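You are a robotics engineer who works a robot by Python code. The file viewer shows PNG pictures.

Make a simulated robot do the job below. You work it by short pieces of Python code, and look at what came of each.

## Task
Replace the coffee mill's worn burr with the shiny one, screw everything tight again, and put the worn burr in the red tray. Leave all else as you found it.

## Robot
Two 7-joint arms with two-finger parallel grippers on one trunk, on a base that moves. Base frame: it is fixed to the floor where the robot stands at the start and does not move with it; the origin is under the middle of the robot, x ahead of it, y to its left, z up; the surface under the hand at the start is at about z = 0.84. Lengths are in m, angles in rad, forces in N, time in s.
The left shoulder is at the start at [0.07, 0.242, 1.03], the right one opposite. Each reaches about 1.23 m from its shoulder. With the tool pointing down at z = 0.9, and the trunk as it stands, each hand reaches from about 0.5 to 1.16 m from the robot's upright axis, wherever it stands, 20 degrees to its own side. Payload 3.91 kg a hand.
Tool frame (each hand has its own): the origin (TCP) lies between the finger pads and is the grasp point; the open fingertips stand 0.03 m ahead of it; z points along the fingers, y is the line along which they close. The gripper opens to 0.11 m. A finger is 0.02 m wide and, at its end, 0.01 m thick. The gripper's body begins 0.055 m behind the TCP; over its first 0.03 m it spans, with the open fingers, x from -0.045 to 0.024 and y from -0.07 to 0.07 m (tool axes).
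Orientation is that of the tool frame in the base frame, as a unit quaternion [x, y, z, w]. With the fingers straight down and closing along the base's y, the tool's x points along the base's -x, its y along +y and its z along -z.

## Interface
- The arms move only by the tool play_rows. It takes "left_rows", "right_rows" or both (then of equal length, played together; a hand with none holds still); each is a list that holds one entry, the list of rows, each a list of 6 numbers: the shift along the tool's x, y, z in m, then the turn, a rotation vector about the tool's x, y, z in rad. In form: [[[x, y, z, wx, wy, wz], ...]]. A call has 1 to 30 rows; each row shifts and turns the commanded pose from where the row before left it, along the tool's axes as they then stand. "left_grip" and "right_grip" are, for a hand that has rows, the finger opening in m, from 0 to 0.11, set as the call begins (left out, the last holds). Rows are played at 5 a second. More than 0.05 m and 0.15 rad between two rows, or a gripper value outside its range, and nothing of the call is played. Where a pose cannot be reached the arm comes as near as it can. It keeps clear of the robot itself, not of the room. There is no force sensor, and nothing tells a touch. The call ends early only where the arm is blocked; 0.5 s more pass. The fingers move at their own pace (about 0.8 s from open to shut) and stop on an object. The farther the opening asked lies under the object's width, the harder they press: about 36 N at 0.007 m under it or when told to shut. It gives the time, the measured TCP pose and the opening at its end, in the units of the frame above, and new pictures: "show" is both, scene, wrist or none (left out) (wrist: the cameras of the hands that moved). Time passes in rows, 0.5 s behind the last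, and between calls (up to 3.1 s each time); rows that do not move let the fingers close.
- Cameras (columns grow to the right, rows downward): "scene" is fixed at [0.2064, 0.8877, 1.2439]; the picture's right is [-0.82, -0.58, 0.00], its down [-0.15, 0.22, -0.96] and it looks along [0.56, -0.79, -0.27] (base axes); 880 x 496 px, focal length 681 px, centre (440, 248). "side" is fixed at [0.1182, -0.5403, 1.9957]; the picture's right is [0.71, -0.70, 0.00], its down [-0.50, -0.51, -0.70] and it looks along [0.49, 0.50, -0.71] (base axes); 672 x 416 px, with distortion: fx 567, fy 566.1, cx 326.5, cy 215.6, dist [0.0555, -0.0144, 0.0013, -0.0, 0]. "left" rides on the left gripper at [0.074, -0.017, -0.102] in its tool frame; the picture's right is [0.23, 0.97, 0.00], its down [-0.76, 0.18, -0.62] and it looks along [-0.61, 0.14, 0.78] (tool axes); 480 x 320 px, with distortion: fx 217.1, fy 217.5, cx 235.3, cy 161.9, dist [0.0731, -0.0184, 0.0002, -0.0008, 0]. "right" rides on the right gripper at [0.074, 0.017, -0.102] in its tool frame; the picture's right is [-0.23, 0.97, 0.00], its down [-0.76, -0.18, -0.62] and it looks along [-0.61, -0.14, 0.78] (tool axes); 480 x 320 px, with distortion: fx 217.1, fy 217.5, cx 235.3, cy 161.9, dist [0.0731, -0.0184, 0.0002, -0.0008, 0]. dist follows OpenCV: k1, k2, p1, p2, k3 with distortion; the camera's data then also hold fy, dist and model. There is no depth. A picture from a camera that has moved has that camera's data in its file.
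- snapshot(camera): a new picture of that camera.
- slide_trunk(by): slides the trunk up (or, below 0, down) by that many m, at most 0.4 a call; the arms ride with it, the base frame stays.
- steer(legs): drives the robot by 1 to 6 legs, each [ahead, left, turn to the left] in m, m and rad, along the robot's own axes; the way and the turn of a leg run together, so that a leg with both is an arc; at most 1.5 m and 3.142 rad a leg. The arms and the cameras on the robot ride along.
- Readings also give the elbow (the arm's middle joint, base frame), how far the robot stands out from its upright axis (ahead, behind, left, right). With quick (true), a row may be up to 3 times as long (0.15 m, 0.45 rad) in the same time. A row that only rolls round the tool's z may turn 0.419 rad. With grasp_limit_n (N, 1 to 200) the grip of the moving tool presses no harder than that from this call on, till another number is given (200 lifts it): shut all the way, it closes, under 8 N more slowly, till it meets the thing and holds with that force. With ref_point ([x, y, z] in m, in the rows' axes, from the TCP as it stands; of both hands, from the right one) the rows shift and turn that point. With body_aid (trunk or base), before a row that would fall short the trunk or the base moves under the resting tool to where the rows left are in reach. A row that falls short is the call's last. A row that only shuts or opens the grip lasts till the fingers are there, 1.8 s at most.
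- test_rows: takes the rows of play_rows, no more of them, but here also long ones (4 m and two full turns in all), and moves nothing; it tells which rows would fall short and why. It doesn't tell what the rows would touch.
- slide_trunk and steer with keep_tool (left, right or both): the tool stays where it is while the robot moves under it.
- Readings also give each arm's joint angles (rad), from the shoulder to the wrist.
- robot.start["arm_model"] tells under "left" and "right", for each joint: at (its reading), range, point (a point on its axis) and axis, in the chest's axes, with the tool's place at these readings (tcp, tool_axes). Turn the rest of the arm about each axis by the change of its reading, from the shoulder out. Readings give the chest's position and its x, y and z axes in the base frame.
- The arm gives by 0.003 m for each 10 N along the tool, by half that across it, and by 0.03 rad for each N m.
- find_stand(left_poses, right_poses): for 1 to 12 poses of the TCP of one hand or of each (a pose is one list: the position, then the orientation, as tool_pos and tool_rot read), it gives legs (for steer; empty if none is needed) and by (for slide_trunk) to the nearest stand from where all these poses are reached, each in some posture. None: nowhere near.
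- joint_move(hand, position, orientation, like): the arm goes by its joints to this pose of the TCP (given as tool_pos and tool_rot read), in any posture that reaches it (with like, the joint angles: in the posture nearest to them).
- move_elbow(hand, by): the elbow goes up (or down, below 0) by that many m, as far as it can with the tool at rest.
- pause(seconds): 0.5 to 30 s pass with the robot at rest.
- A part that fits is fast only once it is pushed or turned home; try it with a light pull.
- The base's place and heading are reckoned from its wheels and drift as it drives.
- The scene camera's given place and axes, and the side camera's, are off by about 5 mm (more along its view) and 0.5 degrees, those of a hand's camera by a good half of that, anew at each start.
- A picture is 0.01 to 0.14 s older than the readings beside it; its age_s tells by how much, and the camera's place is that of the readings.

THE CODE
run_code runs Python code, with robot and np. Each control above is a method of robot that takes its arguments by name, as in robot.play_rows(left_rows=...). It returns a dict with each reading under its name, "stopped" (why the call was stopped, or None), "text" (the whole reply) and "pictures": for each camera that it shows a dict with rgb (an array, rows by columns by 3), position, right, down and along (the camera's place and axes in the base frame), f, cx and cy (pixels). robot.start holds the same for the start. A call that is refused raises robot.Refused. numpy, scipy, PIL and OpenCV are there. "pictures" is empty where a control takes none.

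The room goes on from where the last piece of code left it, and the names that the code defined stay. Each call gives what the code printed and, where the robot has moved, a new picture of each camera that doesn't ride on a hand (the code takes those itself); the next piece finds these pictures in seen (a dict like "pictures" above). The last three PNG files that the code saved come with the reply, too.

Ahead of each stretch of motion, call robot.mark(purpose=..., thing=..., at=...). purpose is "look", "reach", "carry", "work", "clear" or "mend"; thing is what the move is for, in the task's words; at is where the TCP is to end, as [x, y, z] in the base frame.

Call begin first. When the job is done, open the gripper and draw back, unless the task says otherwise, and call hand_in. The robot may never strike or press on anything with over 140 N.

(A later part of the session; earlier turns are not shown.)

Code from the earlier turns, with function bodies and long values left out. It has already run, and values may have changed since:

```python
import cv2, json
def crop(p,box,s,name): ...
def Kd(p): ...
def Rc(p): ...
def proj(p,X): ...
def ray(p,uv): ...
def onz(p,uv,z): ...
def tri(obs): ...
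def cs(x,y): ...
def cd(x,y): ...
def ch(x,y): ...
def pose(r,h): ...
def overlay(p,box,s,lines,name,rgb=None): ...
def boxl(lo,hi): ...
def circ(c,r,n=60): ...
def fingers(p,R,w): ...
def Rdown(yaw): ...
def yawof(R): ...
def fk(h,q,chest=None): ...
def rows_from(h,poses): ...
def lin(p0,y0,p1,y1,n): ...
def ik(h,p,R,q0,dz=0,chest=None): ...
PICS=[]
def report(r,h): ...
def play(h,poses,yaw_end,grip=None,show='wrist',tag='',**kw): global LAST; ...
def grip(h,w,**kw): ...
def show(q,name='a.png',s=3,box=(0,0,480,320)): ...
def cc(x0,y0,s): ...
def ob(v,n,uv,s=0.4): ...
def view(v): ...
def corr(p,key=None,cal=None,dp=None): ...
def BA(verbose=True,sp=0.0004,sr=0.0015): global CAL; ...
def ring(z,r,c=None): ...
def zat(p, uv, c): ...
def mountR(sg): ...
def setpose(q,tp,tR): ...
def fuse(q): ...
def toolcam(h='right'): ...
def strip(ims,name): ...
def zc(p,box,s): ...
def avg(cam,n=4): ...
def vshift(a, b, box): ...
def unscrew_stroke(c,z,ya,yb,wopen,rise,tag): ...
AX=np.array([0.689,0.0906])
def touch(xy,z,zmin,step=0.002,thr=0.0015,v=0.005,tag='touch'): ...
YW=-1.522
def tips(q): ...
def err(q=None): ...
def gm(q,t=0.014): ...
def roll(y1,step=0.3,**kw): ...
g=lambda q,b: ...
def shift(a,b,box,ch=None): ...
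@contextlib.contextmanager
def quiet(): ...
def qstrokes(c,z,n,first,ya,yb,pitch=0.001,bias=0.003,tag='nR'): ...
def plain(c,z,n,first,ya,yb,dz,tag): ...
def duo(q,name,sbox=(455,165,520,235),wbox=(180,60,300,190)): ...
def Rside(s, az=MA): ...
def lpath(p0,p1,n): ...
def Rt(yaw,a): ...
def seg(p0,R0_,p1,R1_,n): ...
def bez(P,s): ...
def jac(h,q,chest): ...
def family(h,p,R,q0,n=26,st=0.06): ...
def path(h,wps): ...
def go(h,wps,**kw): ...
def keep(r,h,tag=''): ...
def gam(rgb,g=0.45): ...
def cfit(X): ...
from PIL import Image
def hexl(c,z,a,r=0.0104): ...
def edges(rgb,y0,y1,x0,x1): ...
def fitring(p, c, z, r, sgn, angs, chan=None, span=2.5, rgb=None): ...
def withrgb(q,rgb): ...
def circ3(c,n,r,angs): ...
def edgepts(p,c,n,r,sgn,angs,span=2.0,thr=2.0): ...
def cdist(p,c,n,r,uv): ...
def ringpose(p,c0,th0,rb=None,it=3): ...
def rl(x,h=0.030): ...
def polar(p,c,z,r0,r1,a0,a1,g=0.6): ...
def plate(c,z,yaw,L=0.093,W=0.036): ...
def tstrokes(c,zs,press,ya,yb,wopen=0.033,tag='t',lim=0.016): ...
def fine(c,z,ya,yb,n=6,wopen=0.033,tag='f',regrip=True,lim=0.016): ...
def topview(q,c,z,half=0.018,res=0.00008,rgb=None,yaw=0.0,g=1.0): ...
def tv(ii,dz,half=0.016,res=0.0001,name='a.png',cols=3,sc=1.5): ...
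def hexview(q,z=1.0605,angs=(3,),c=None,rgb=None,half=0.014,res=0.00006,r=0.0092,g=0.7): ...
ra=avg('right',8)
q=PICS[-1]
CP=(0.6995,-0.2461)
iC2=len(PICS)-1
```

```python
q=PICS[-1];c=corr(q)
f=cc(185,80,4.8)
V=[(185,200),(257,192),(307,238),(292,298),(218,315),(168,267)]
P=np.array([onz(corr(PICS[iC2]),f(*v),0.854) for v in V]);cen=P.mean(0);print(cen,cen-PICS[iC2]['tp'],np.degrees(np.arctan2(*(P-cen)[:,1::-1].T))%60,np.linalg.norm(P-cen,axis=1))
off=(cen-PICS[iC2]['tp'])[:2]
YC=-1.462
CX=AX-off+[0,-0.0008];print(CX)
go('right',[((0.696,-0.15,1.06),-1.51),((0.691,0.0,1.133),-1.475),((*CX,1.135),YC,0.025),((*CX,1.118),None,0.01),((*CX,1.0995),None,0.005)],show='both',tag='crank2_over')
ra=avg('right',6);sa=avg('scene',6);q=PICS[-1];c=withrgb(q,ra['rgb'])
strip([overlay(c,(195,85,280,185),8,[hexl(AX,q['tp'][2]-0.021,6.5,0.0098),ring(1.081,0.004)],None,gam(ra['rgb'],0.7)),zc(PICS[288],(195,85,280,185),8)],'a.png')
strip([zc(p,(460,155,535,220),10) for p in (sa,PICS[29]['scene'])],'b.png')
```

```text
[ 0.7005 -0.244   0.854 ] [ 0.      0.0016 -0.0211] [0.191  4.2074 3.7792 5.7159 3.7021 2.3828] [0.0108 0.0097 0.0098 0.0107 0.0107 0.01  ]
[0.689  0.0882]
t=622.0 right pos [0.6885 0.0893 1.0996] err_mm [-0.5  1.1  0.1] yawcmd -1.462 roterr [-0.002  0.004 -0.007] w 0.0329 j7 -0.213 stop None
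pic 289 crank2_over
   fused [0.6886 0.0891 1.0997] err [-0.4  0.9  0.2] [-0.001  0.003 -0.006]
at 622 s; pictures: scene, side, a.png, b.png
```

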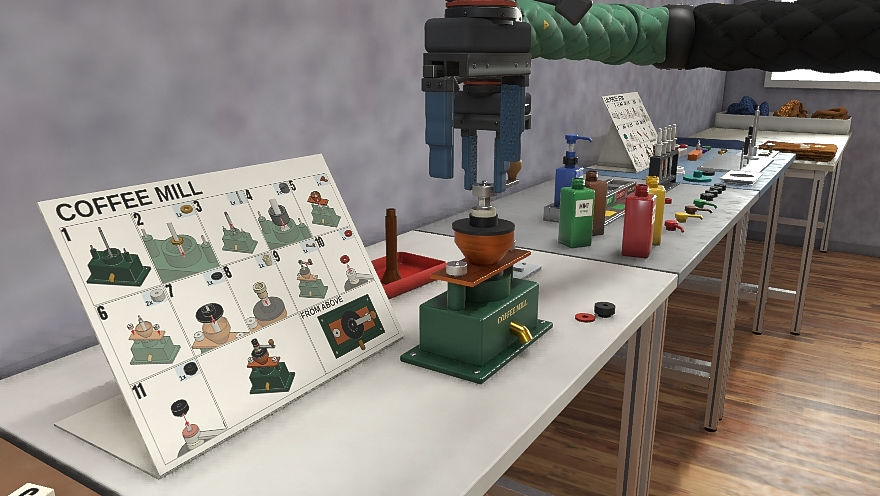

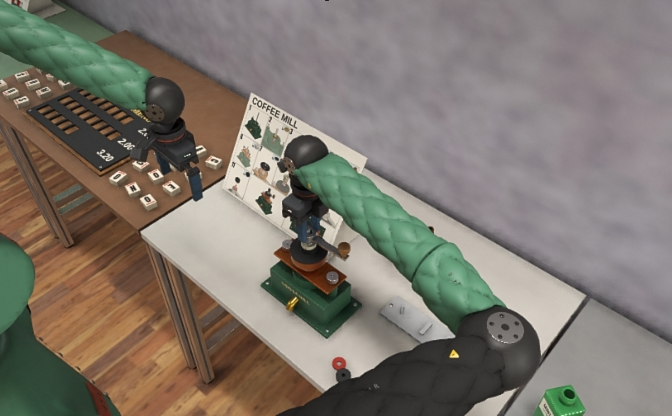

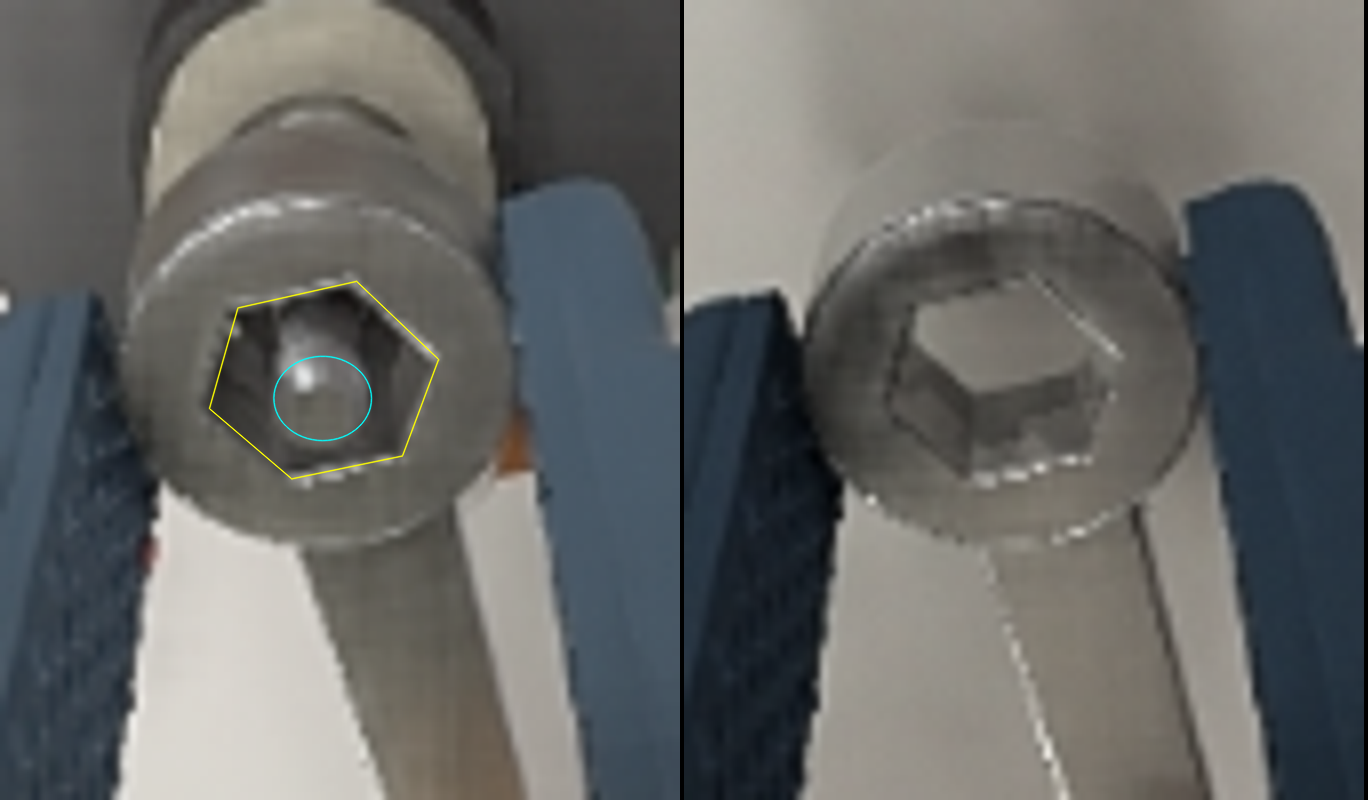

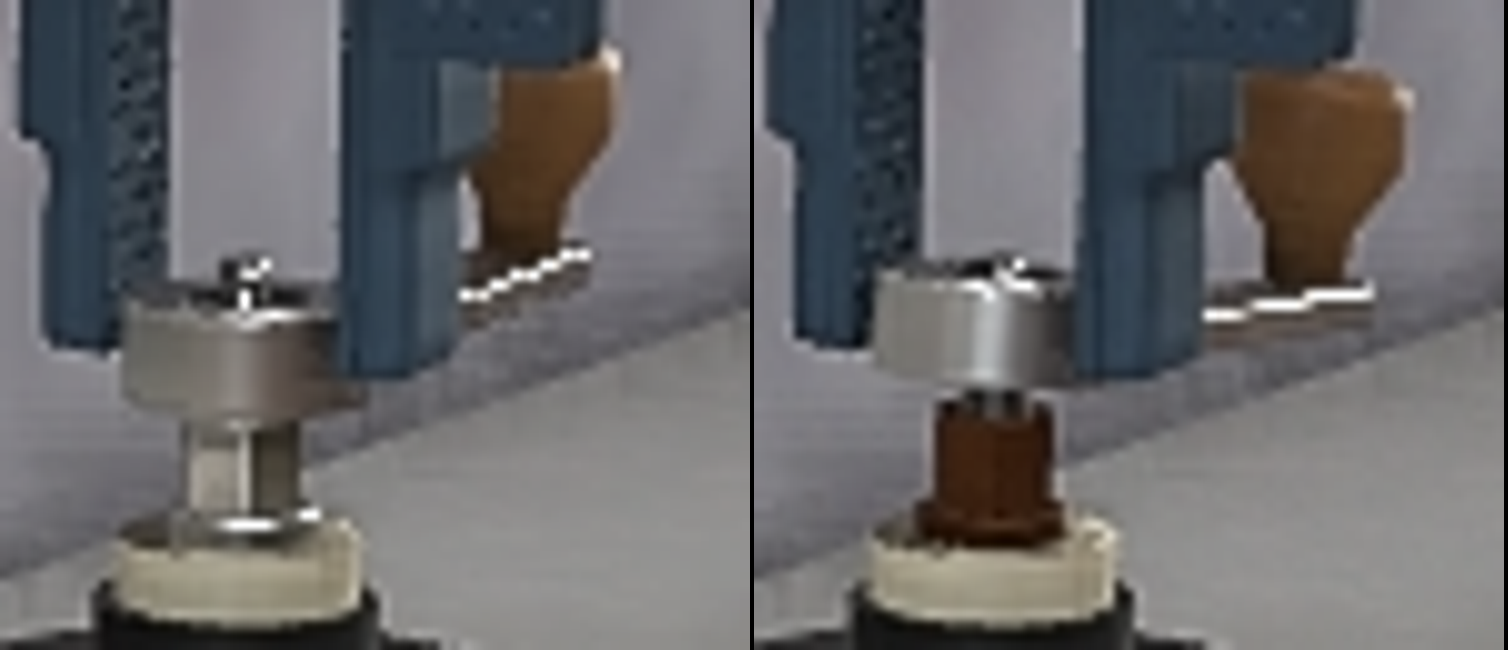

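```python
zt=q['tp'][2]-0.021
overlay(corr(sa),(465,170,505,220),19,[ring(1.081,0.004),hexl(AX,1.0605,6.5,0.0092),ring(zt,0.0165),ring(zt-0.014,0.0165),ring(1.0465,0.0105)]+tips(q),'b.png')
q2=PICS[29];overlay(corr(q2['scene']),(465,170,505,220),19,[ring(1.081,0.004),hexl(AX,1.0605,3,0.0092),ring(1.079,0.0165),ring(1.065,0.0165),ring(1.0465,0.0105)]+tips(q2),'a.png')
```

```text
at 622 s; pictures: b.png, a.png
```

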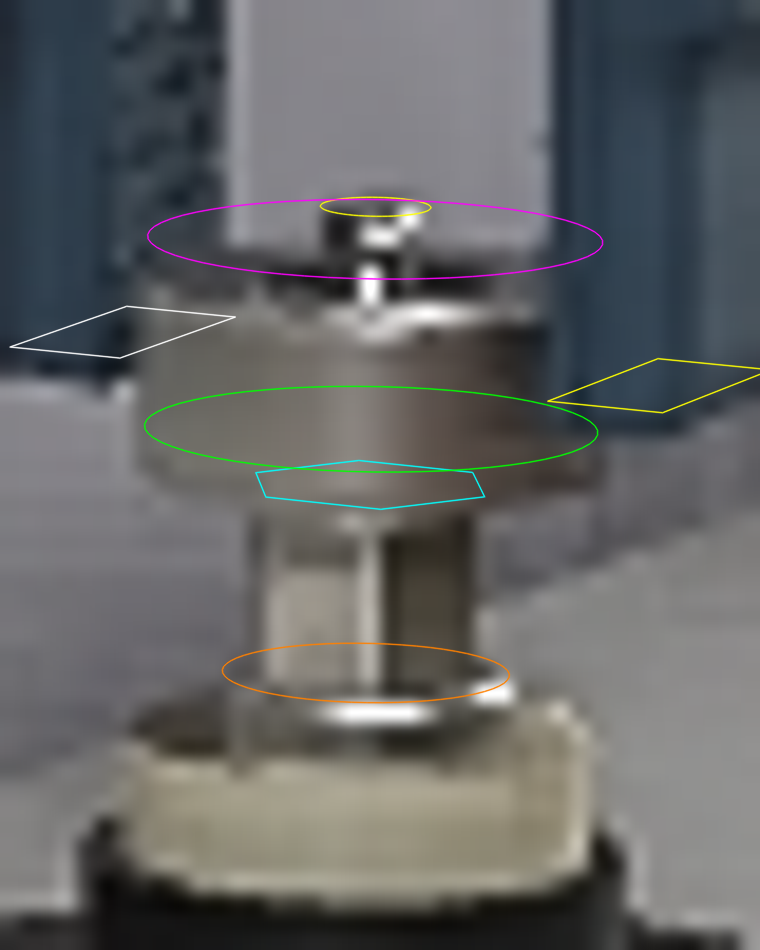

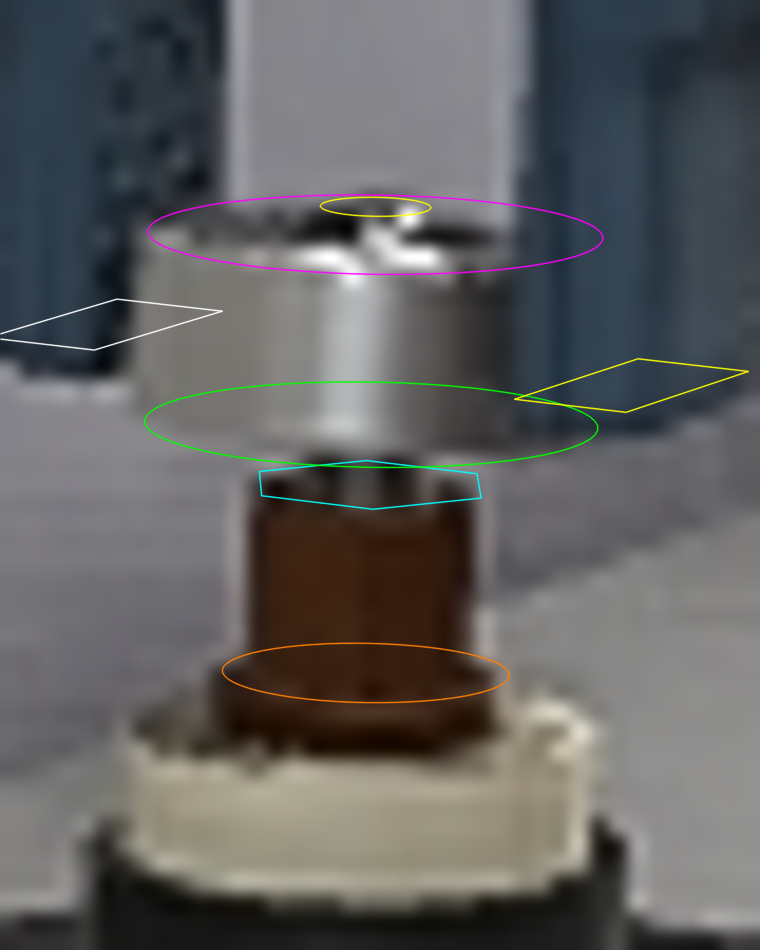

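```python
CX=np.array([0.6891,0.0888])
go('right',[((*CX,1.0945),None,0.002)],show='both',tag='crank2_in1')
if err()[2]<0.0014:
    go('right',[((*CX,1.088),None,0.003)],show='both',tag='crank2_in2')
ra=avg('right',4);sa=avg('scene',4);q=PICS[-1];c=withrgb(q,ra['rgb'])
strip([gam(zc(ra,(195,85,280,185),8),0.7),gam(zc(PICS[289],(195,85,280,185),8),0.7)],'a.png')
strip([zc(p,(460,155,535,220),10) for p in (sa,PICS[289]['scene'])],'b.png')
```

```text
t=622.9 right pos [0.6896 0.0897 1.0945] err_mm [0.5 0.9 0. ] yawcmd -1.462 roterr [-0.002  0.004 -0.007] w 0.0329 j7 -0.213 stop None
pic 290 crank2_in1
   fused [0.6901 0.0896 1.0945] err [ 1.   0.8 -0. ] [-0.002  0.003 -0.007]
t=623.8 right pos [0.6893 0.0888 1.0874] err_mm [ 0.2  0.  -0.6] yawcmd -1.462 roterr [-0.002  0.004 -0.007] w 0.0329 j7 -0.213 stop None
pic 291 crank2_in2
   fused [0.6894 0.0895 1.0883] err [0.3 0.7 0.3] [-0.001  0.004 -0.008]
at 624 s; pictures: scene, side, a.png, b.png
```

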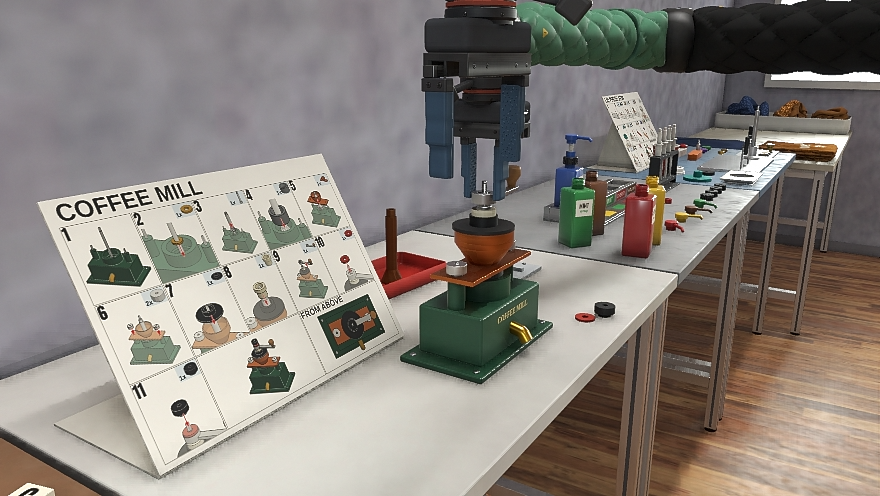

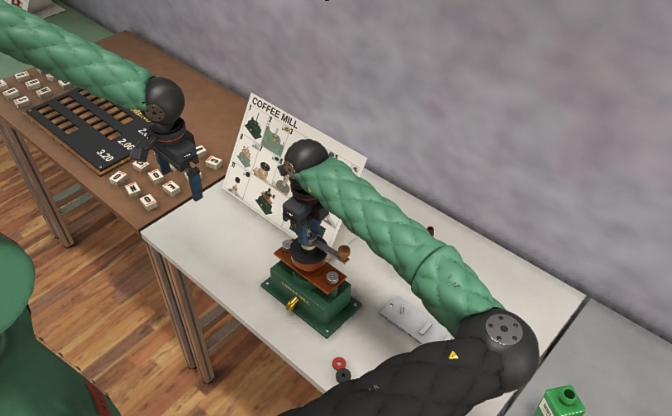

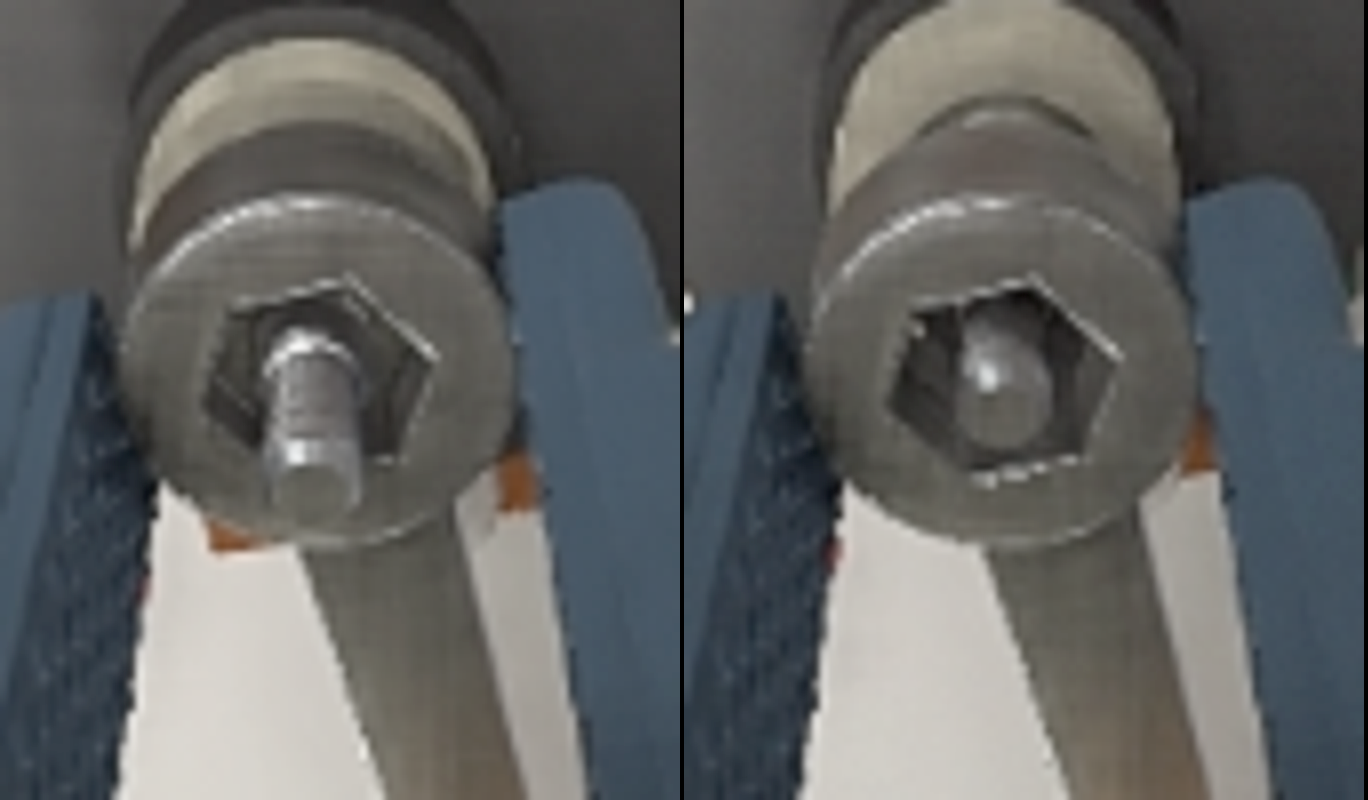

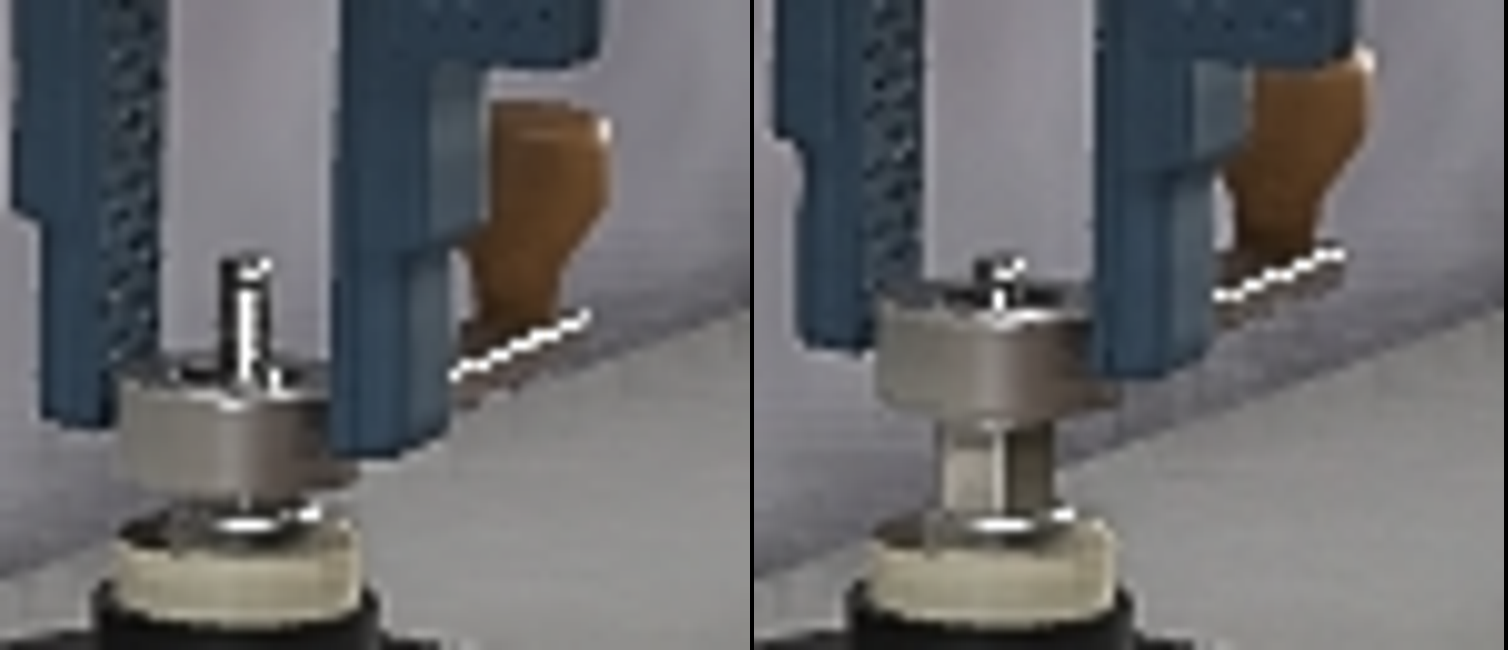

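```python
robot.mark(purpose='work',thing='press the crank home',at=[0.6891,0.089,1.083])
go('right',[((*CX,1.085),YW,0.003),((*CX,1.0815),YW,0.002)],show='both',tag='crank2_seat')
ra=avg('right',4);sa=avg('scene',4)
strip([gam(zc(p,(195,85,280,185),8),0.7) for p in (ra,PICS[28])],'a.png')
strip([zc(p,(460,155,535,220),10) for p in (sa,PICS[27]['scene'])],'b.png')
```

```text
t=624.7 right pos [0.6892 0.089  1.084 ] err_mm [0.1 0.2 2.5] yawcmd -1.522 roterr [-0.008 -0.     0.004] w 0.0329 j7 -0.159 stop None
pic 292 crank2_seat
   fused [0.6891 0.0892 1.0841] err [-0.   0.4  2.6] [-0.008 -0.002  0.003]
at 625 s; pictures: scene, side, a.png, b.png
```

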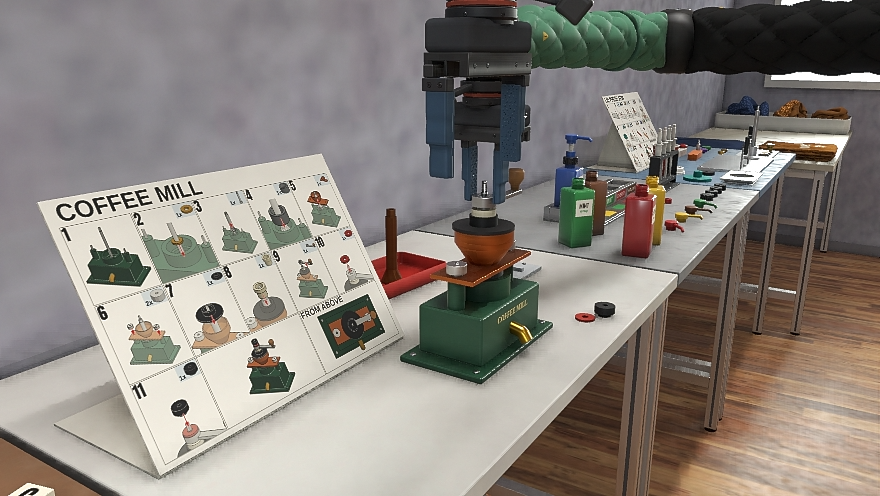

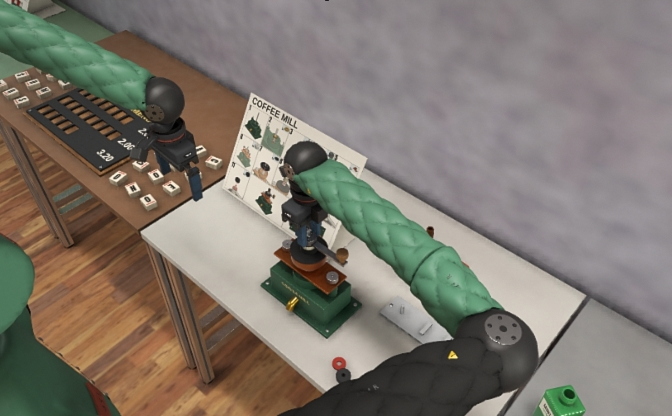

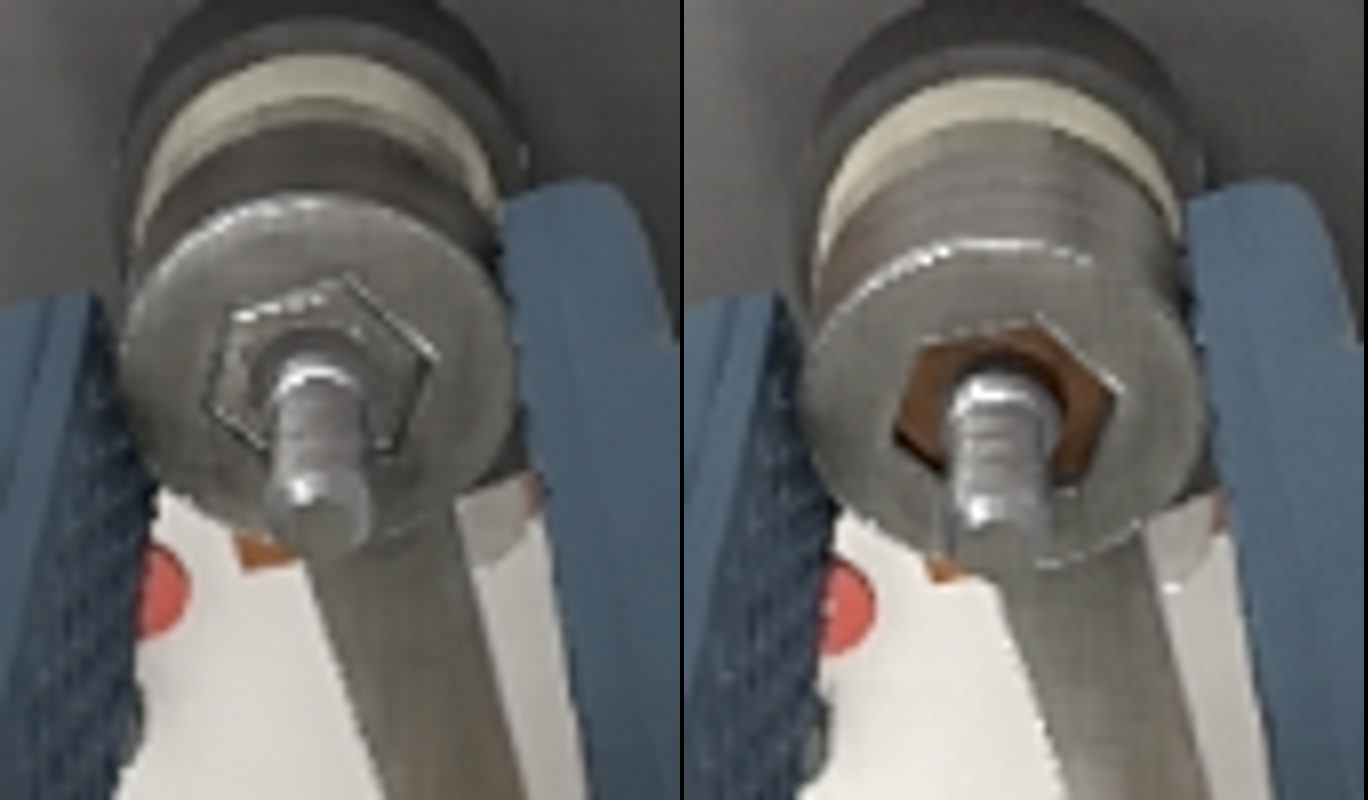

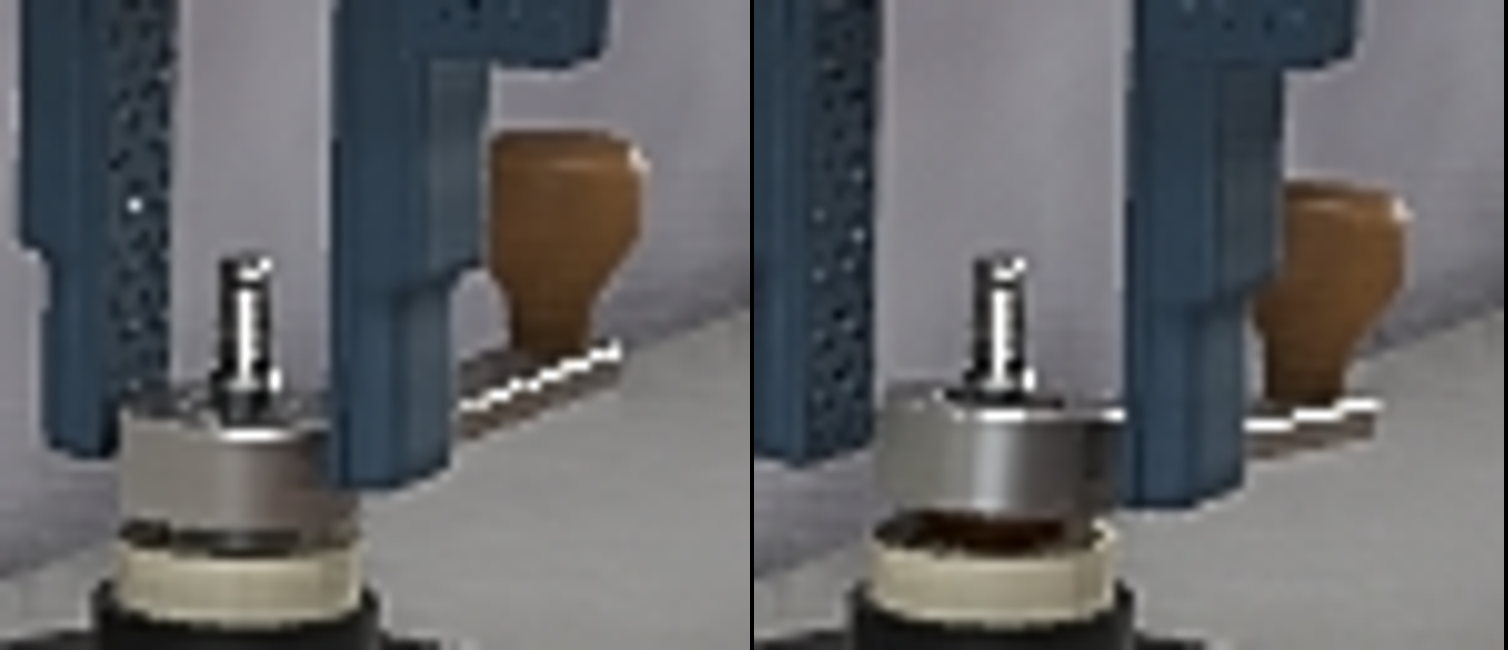

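```python
for i in range(0,27):
    q=PICS[i];print(i,q.get('tag'),q['tp'],q['cmd'][0] if 'cmd' in q else None,round(q['cmd'][1],3) if 'cmd' in q else None,q['w'])
strip([zc(PICS[i],(190,75,285,185),4) for i in (21,22,23,24)],'a.png')
strip([zc(PICS[i]['scene'],(460,155,535,220),6.5) for i in (22,23,24)],'b.png')
crop(robot.start['pictures']['scene'],(450,155,535,230),11,'c.png')
```

```text
0 start [ 0.7676 -0.2635  1.1616] [ 0.767  -0.2641  1.1618] -0.002 0.1102
1 A [ 0.7448 -0.0965  1.1584] [ 0.745 -0.1    1.155] -1.0 0.1102
2 B [0.7047 0.0507 1.1526] [0.705 0.05  1.15 ] -2.9 0.1102
3 C [0.6883 0.0996 1.1408] [0.69  0.098 1.14 ] -4.4 0.06
4 knob_pre [0.6881 0.0931 1.0996] [0.6888 0.0919 1.099 ] -4.4 0.0501
5 knob_grip [0.6889 0.0912 1.0979] [0.6897 0.0899 1.099 ] -4.4 0.0319
6 k1 [0.6879 0.0899 1.0998] [0.6897 0.0899 1.099 ] -2.829 0.0319
7 k2 [0.689  0.0892 1.0995] [0.6897 0.0899 1.1   ] -1.258 0.0319
8 k3 [0.6894 0.0912 1.0996] [0.6897 0.0899 1.102 ] 1.1 0.0319
9 k4_open [0.6894 0.0896 1.1001] [0.6897 0.0899 1.1005] -4.66 0.0441
10 k4 [0.6893 0.0892 1.1014] [0.6897 0.0899 1.1045] 1.1 0.0319
11 k5_open [0.6887 0.0908 1.1018] [0.6897 0.0899 1.1018] -4.66 0.0439
12 k5 [0.6897 0.0906 1.1038] [0.6897 0.0899 1.1058] 1.1 0.0319
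13 k6_open [0.6895 0.0898 1.1046] [0.6897 0.0899 1.1031] -4.66 0.0438
14 k6 [0.6894 0.0905 1.1045] [0.6897 0.0899 1.1071] 1.1 0.0318
15 k7_open [0.6888 0.0914 1.1052] [0.6897 0.0899 1.1045] -4.66 0.0439
16 k7 [0.6891 0.0908 1.109 ] [0.6897 0.0899 1.1085] 1.1 0.032
17 knob_above [ 0.586  -0.1238  0.8882] [ 0.585 -0.125  0.888] -0.1 0.032
18 touch [ 0.5845 -0.1241  0.8745] [ 0.585  -0.125   0.8745] -0.1 0.032
19 touch [ 0.5844 -0.124   0.8744] [ 0.585  -0.125   0.8715] -0.1 0.032
20 knob_released [ 0.5849 -0.1234  0.8737] [ 0.585  -0.125   0.8738] -0.1 0.0457
21 washer_above [0.6898 0.0911 1.1205] [0.6897 0.0899 1.12  ] -1.522 0.0457
22 washer_pre [0.6882 0.0907 1.0938] [0.6897 0.0899 1.0935] -1.522 0.0457
23 washer_grip [0.6887 0.0911 1.0933] [0.6897 0.0899 1.0935] -1.522 0.0303
24 washer_lift [0.6891 0.0895 1.1042] [0.6897 0.0899 1.103 ] -1.522 0.0303
25 touch [ 0.585  -0.1846  0.8704] [ 0.585  -0.185   0.8705] -1.522 0.0007
26 crank_above [0.6894 0.0891 1.1174] [0.6897 0.0899 1.115 ] -1.522 0.0475
at 625 s; pictures: a.png, b.png, c.png
```

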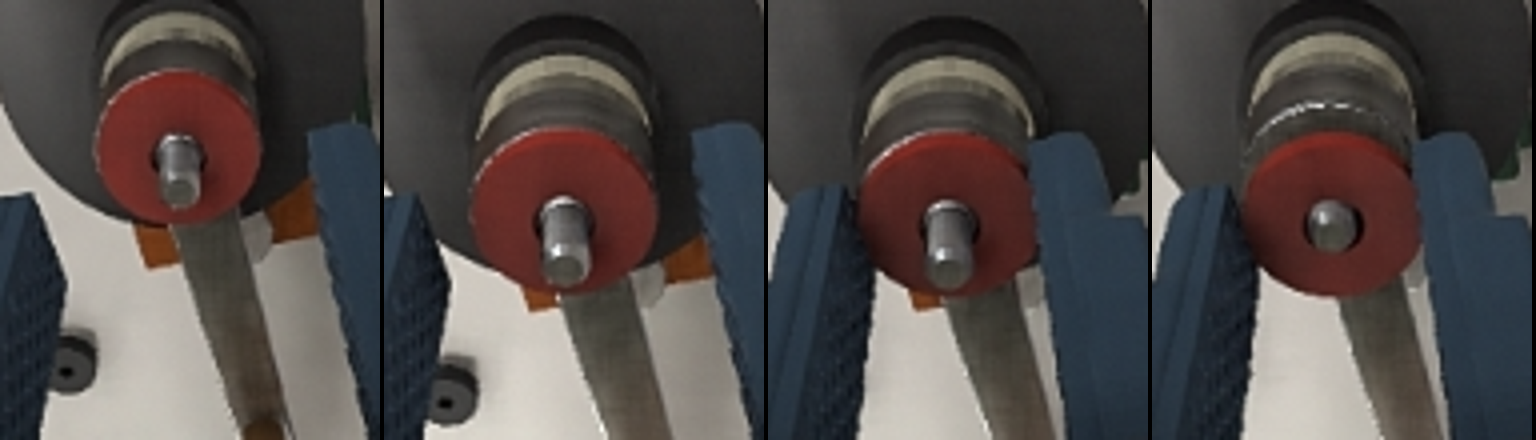

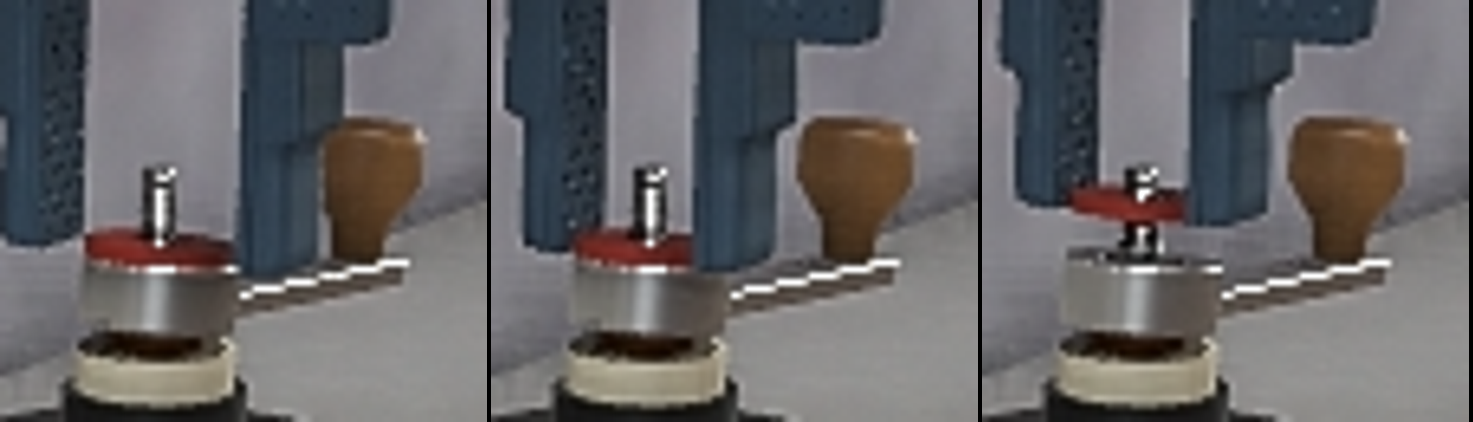

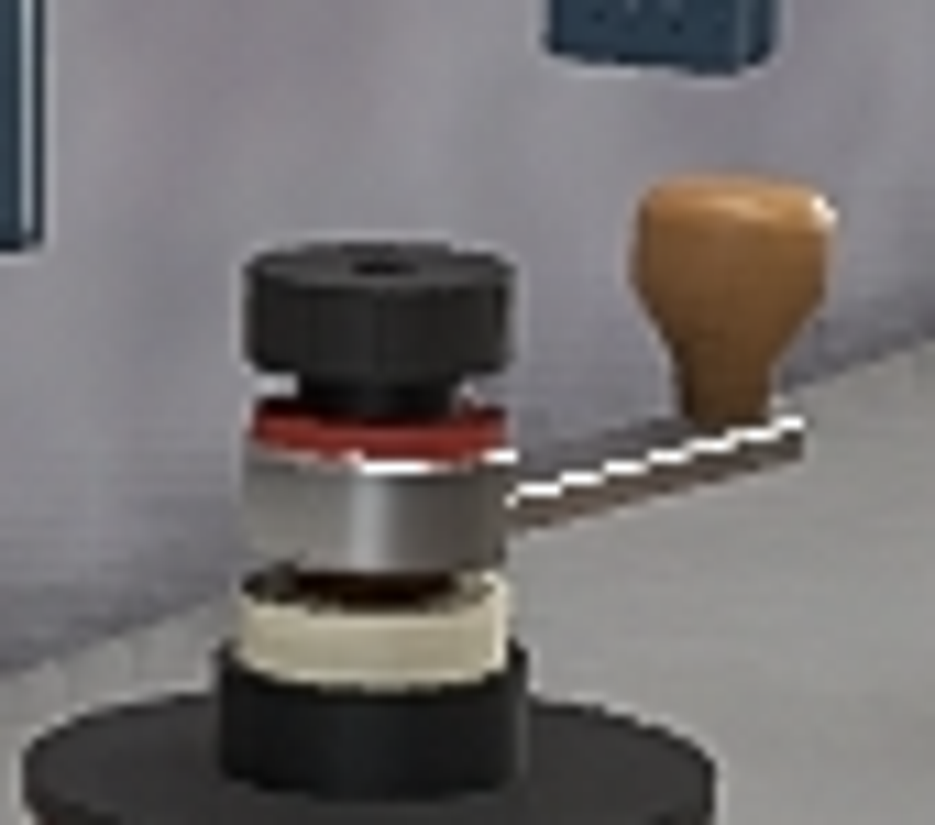

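```python
dd=avg('side',4)
uvw=proj(corr(dd),[0.602,-0.09,0.844])[0];print(uvw)
def redc(p,uv,r=12):
    x0,y0=np.round(uv).astype(int)-r;a=p['rgb'][y0:y0+2*r,x0:x0+2*r].astype(float);m=np.clip((a[...,0]-a[...,1]-25)/40,0,1)
    yy,xx=np.mgrid[:2*r,:2*r];return np.array([(m*xx).sum(),(m*yy).sum()])/m.sum()+[x0,y0]
print(onz(corr(dd),redc(dd,uvw),0.843))
ss=avg('scene',4);print(onz(corr(ss),redc(ss,proj(corr(ss),[0.602,-0.09,0.842])[0],14),0.842))
robot.mark(purpose='clear',thing='crank',at=[0.689,0.089,1.125])
go('right',[((*CX,1.0835),None)],show=None)
grip('right',0.046,show='both',tag='crank2_open')
go('right',[((*CX,1.123),None,0.02)],show='both',tag='crank2_left')
robot.mark(purpose='reach',thing='red washer',at=[0.602,-0.09,0.870])
go('right',[((0.66,0.07,1.13),None),((0.612,0.0,1.09),None),((0.602,-0.08,0.98),None),((0.602,-0.0905,0.897),None,0.025)],show='both',tag='wash2_hover')
q=PICS[-1];overlay(corr(q),(170,60,300,200),6,[ring(0.844,0.016,(0.602,-0.09)),ring(0.844,0.0052,(0.602,-0.09))]+tips(q),'a.png')
strip([zc(p,(460,155,535,220),10) for p in (q['scene'],PICS[26]['scene'])],'b.png')
```

```text
[337.0909 362.7369]
[ 0.6048 -0.0919  0.843 ]
[ 0.6045 -0.0903  0.842 ]
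t=625.2 right pos [0.6889 0.0893 1.084 ] err_mm [-0.2  0.5  0.5] yawcmd -1.522 roterr [-0.008 -0.     0.004] w 0.0329 j7 -0.157 stop None
t=626.2 right pos [0.6876 0.0913 1.0833] err_mm [-1.5  2.5 -0.2] yawcmd -1.522 roterr [-0.007  0.001  0.004] w 0.0463 j7 -0.157 stop None
pic 293 crank2_open
   fused [0.6878 0.0906 1.0835] err [-1.3  1.8  0. ] [-0.007  0.001  0.002]
t=627.0 right pos [0.6892 0.0909 1.1219] err_mm [ 0.1  2.1 -1.1] yawcmd -1.522 roterr [-0.008 -0.     0.004] w 0.0463 j7 -0.159 stop None
pic 294 crank2_left
   fused [0.6891 0.0915 1.1232] err [0.  2.7 0.2] [-0.008 -0.001  0.002]
t=630.1 right pos [ 0.6031 -0.0902  0.8975] err_mm [1.1 0.3 0.5] yawcmd -1.522 roterr [-0.007  0.001  0.004] w 0.0463 j7 -0.188 stop None
pic 295 wash2_hover
   fused [ 0.6031 -0.0899  0.8977] err [1.1 0.6 0.7] [-0.007  0.001  0.002]
at 630 s; pictures: scene, side, a.png, b.png
```

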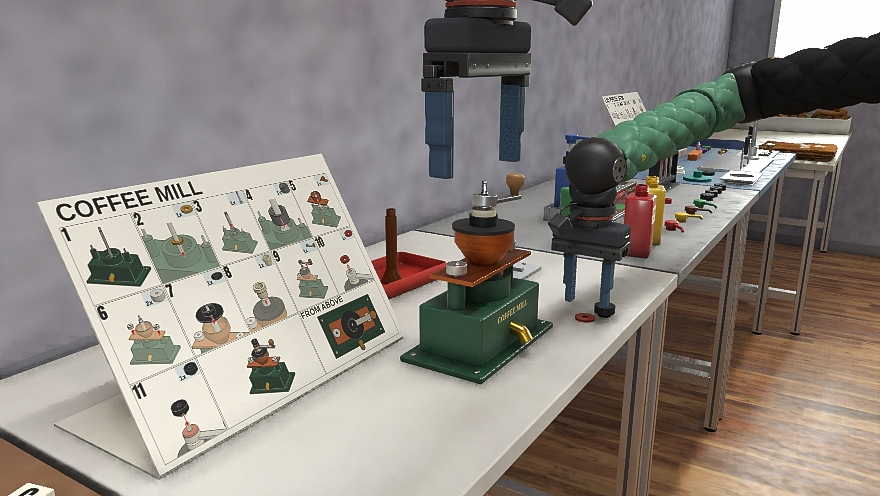

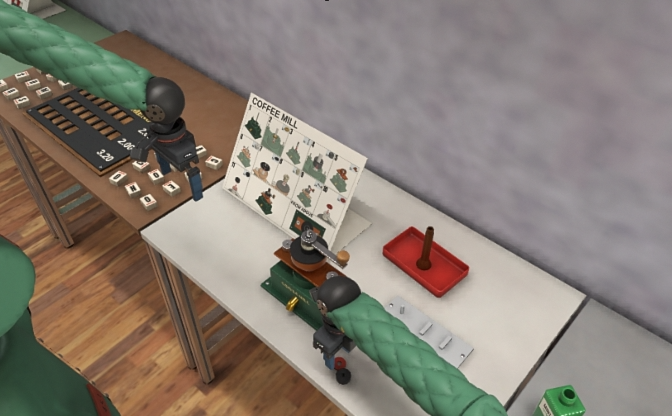

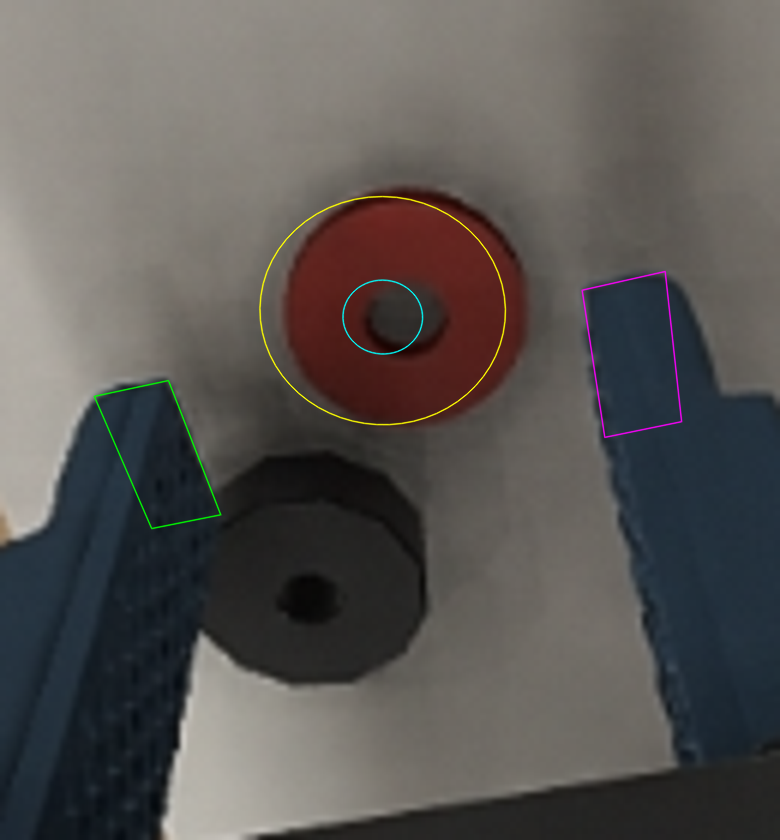

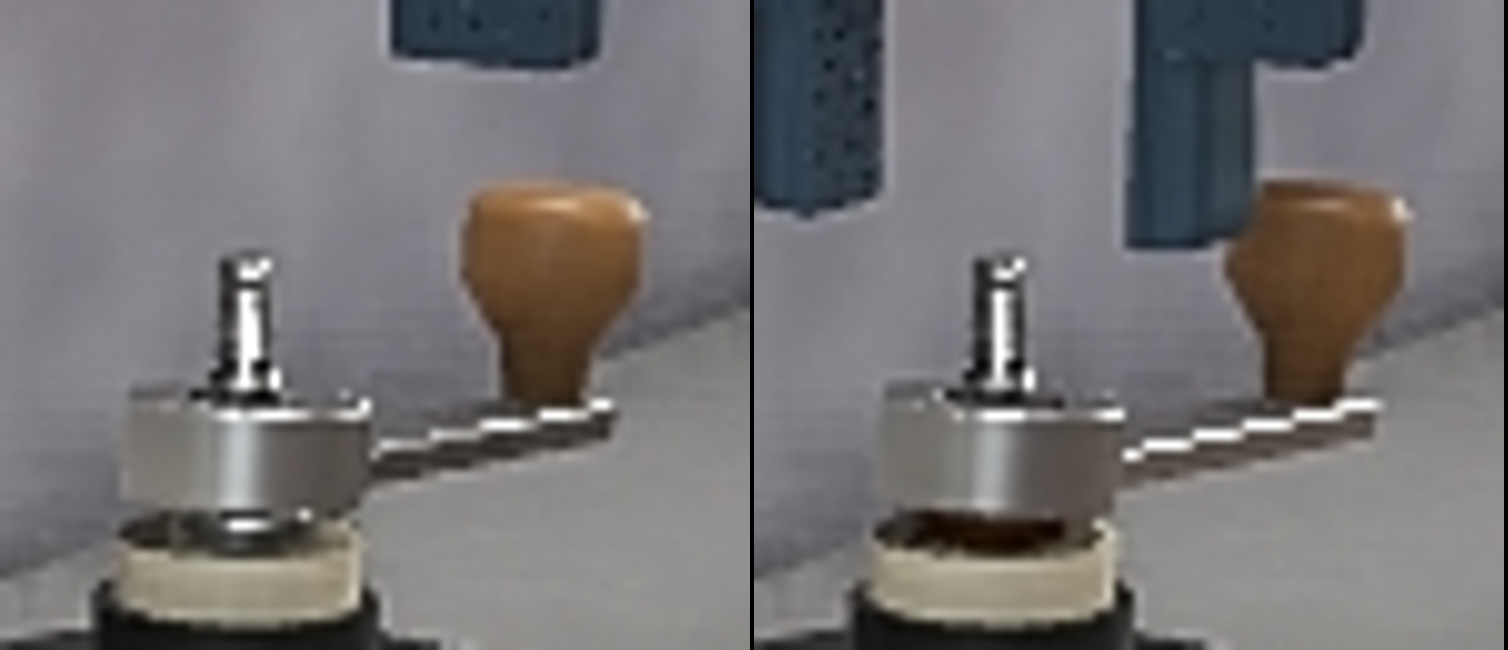

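```python
f=cc(170,60,6);c=corr(PICS[-1])
WP=onz(c,f(406,318),0.8435);print(WP,onz(c,f(309,598),0.858),onz(c,f(309,598),0.860))
go('right',[((WP[0]-0.0006,WP[1]-0.0005,0.876),None,0.008),((WP[0]-0.0006,WP[1]-0.0005,0.8698),None,0.003)],show='both',tag='wash2_around')
q=PICS[-1];overlay(corr(q),(180,75,300,200),7,[ring(0.8435,0.016,WP[:2]),ring(0.8435,0.0052,WP[:2]),[q['tp']+q['tR'].apply([0,0,0.027])]]+tips(q),'a.png')
crop(avg('scene',4),(555,285,625,335),16,'b.png')
```

```text
[ 0.6049 -0.0908  0.8435] [ 0.5853 -0.123   0.858 ] [ 0.5857 -0.1215  0.86  ]
t=631.5 right pos [ 0.6045 -0.0904  0.8698] err_mm [0.2 0.9 0. ] yawcmd -1.522 roterr [-0.007  0.001  0.004] w 0.0463 j7 -0.197 stop None
pic 296 wash2_around
   fused [ 0.6042 -0.0903  0.8702] err [-0.1  1.   0.4] [-0.008  0.001  0.002]
at 632 s; pictures: scene, side, a.png, b.png
```

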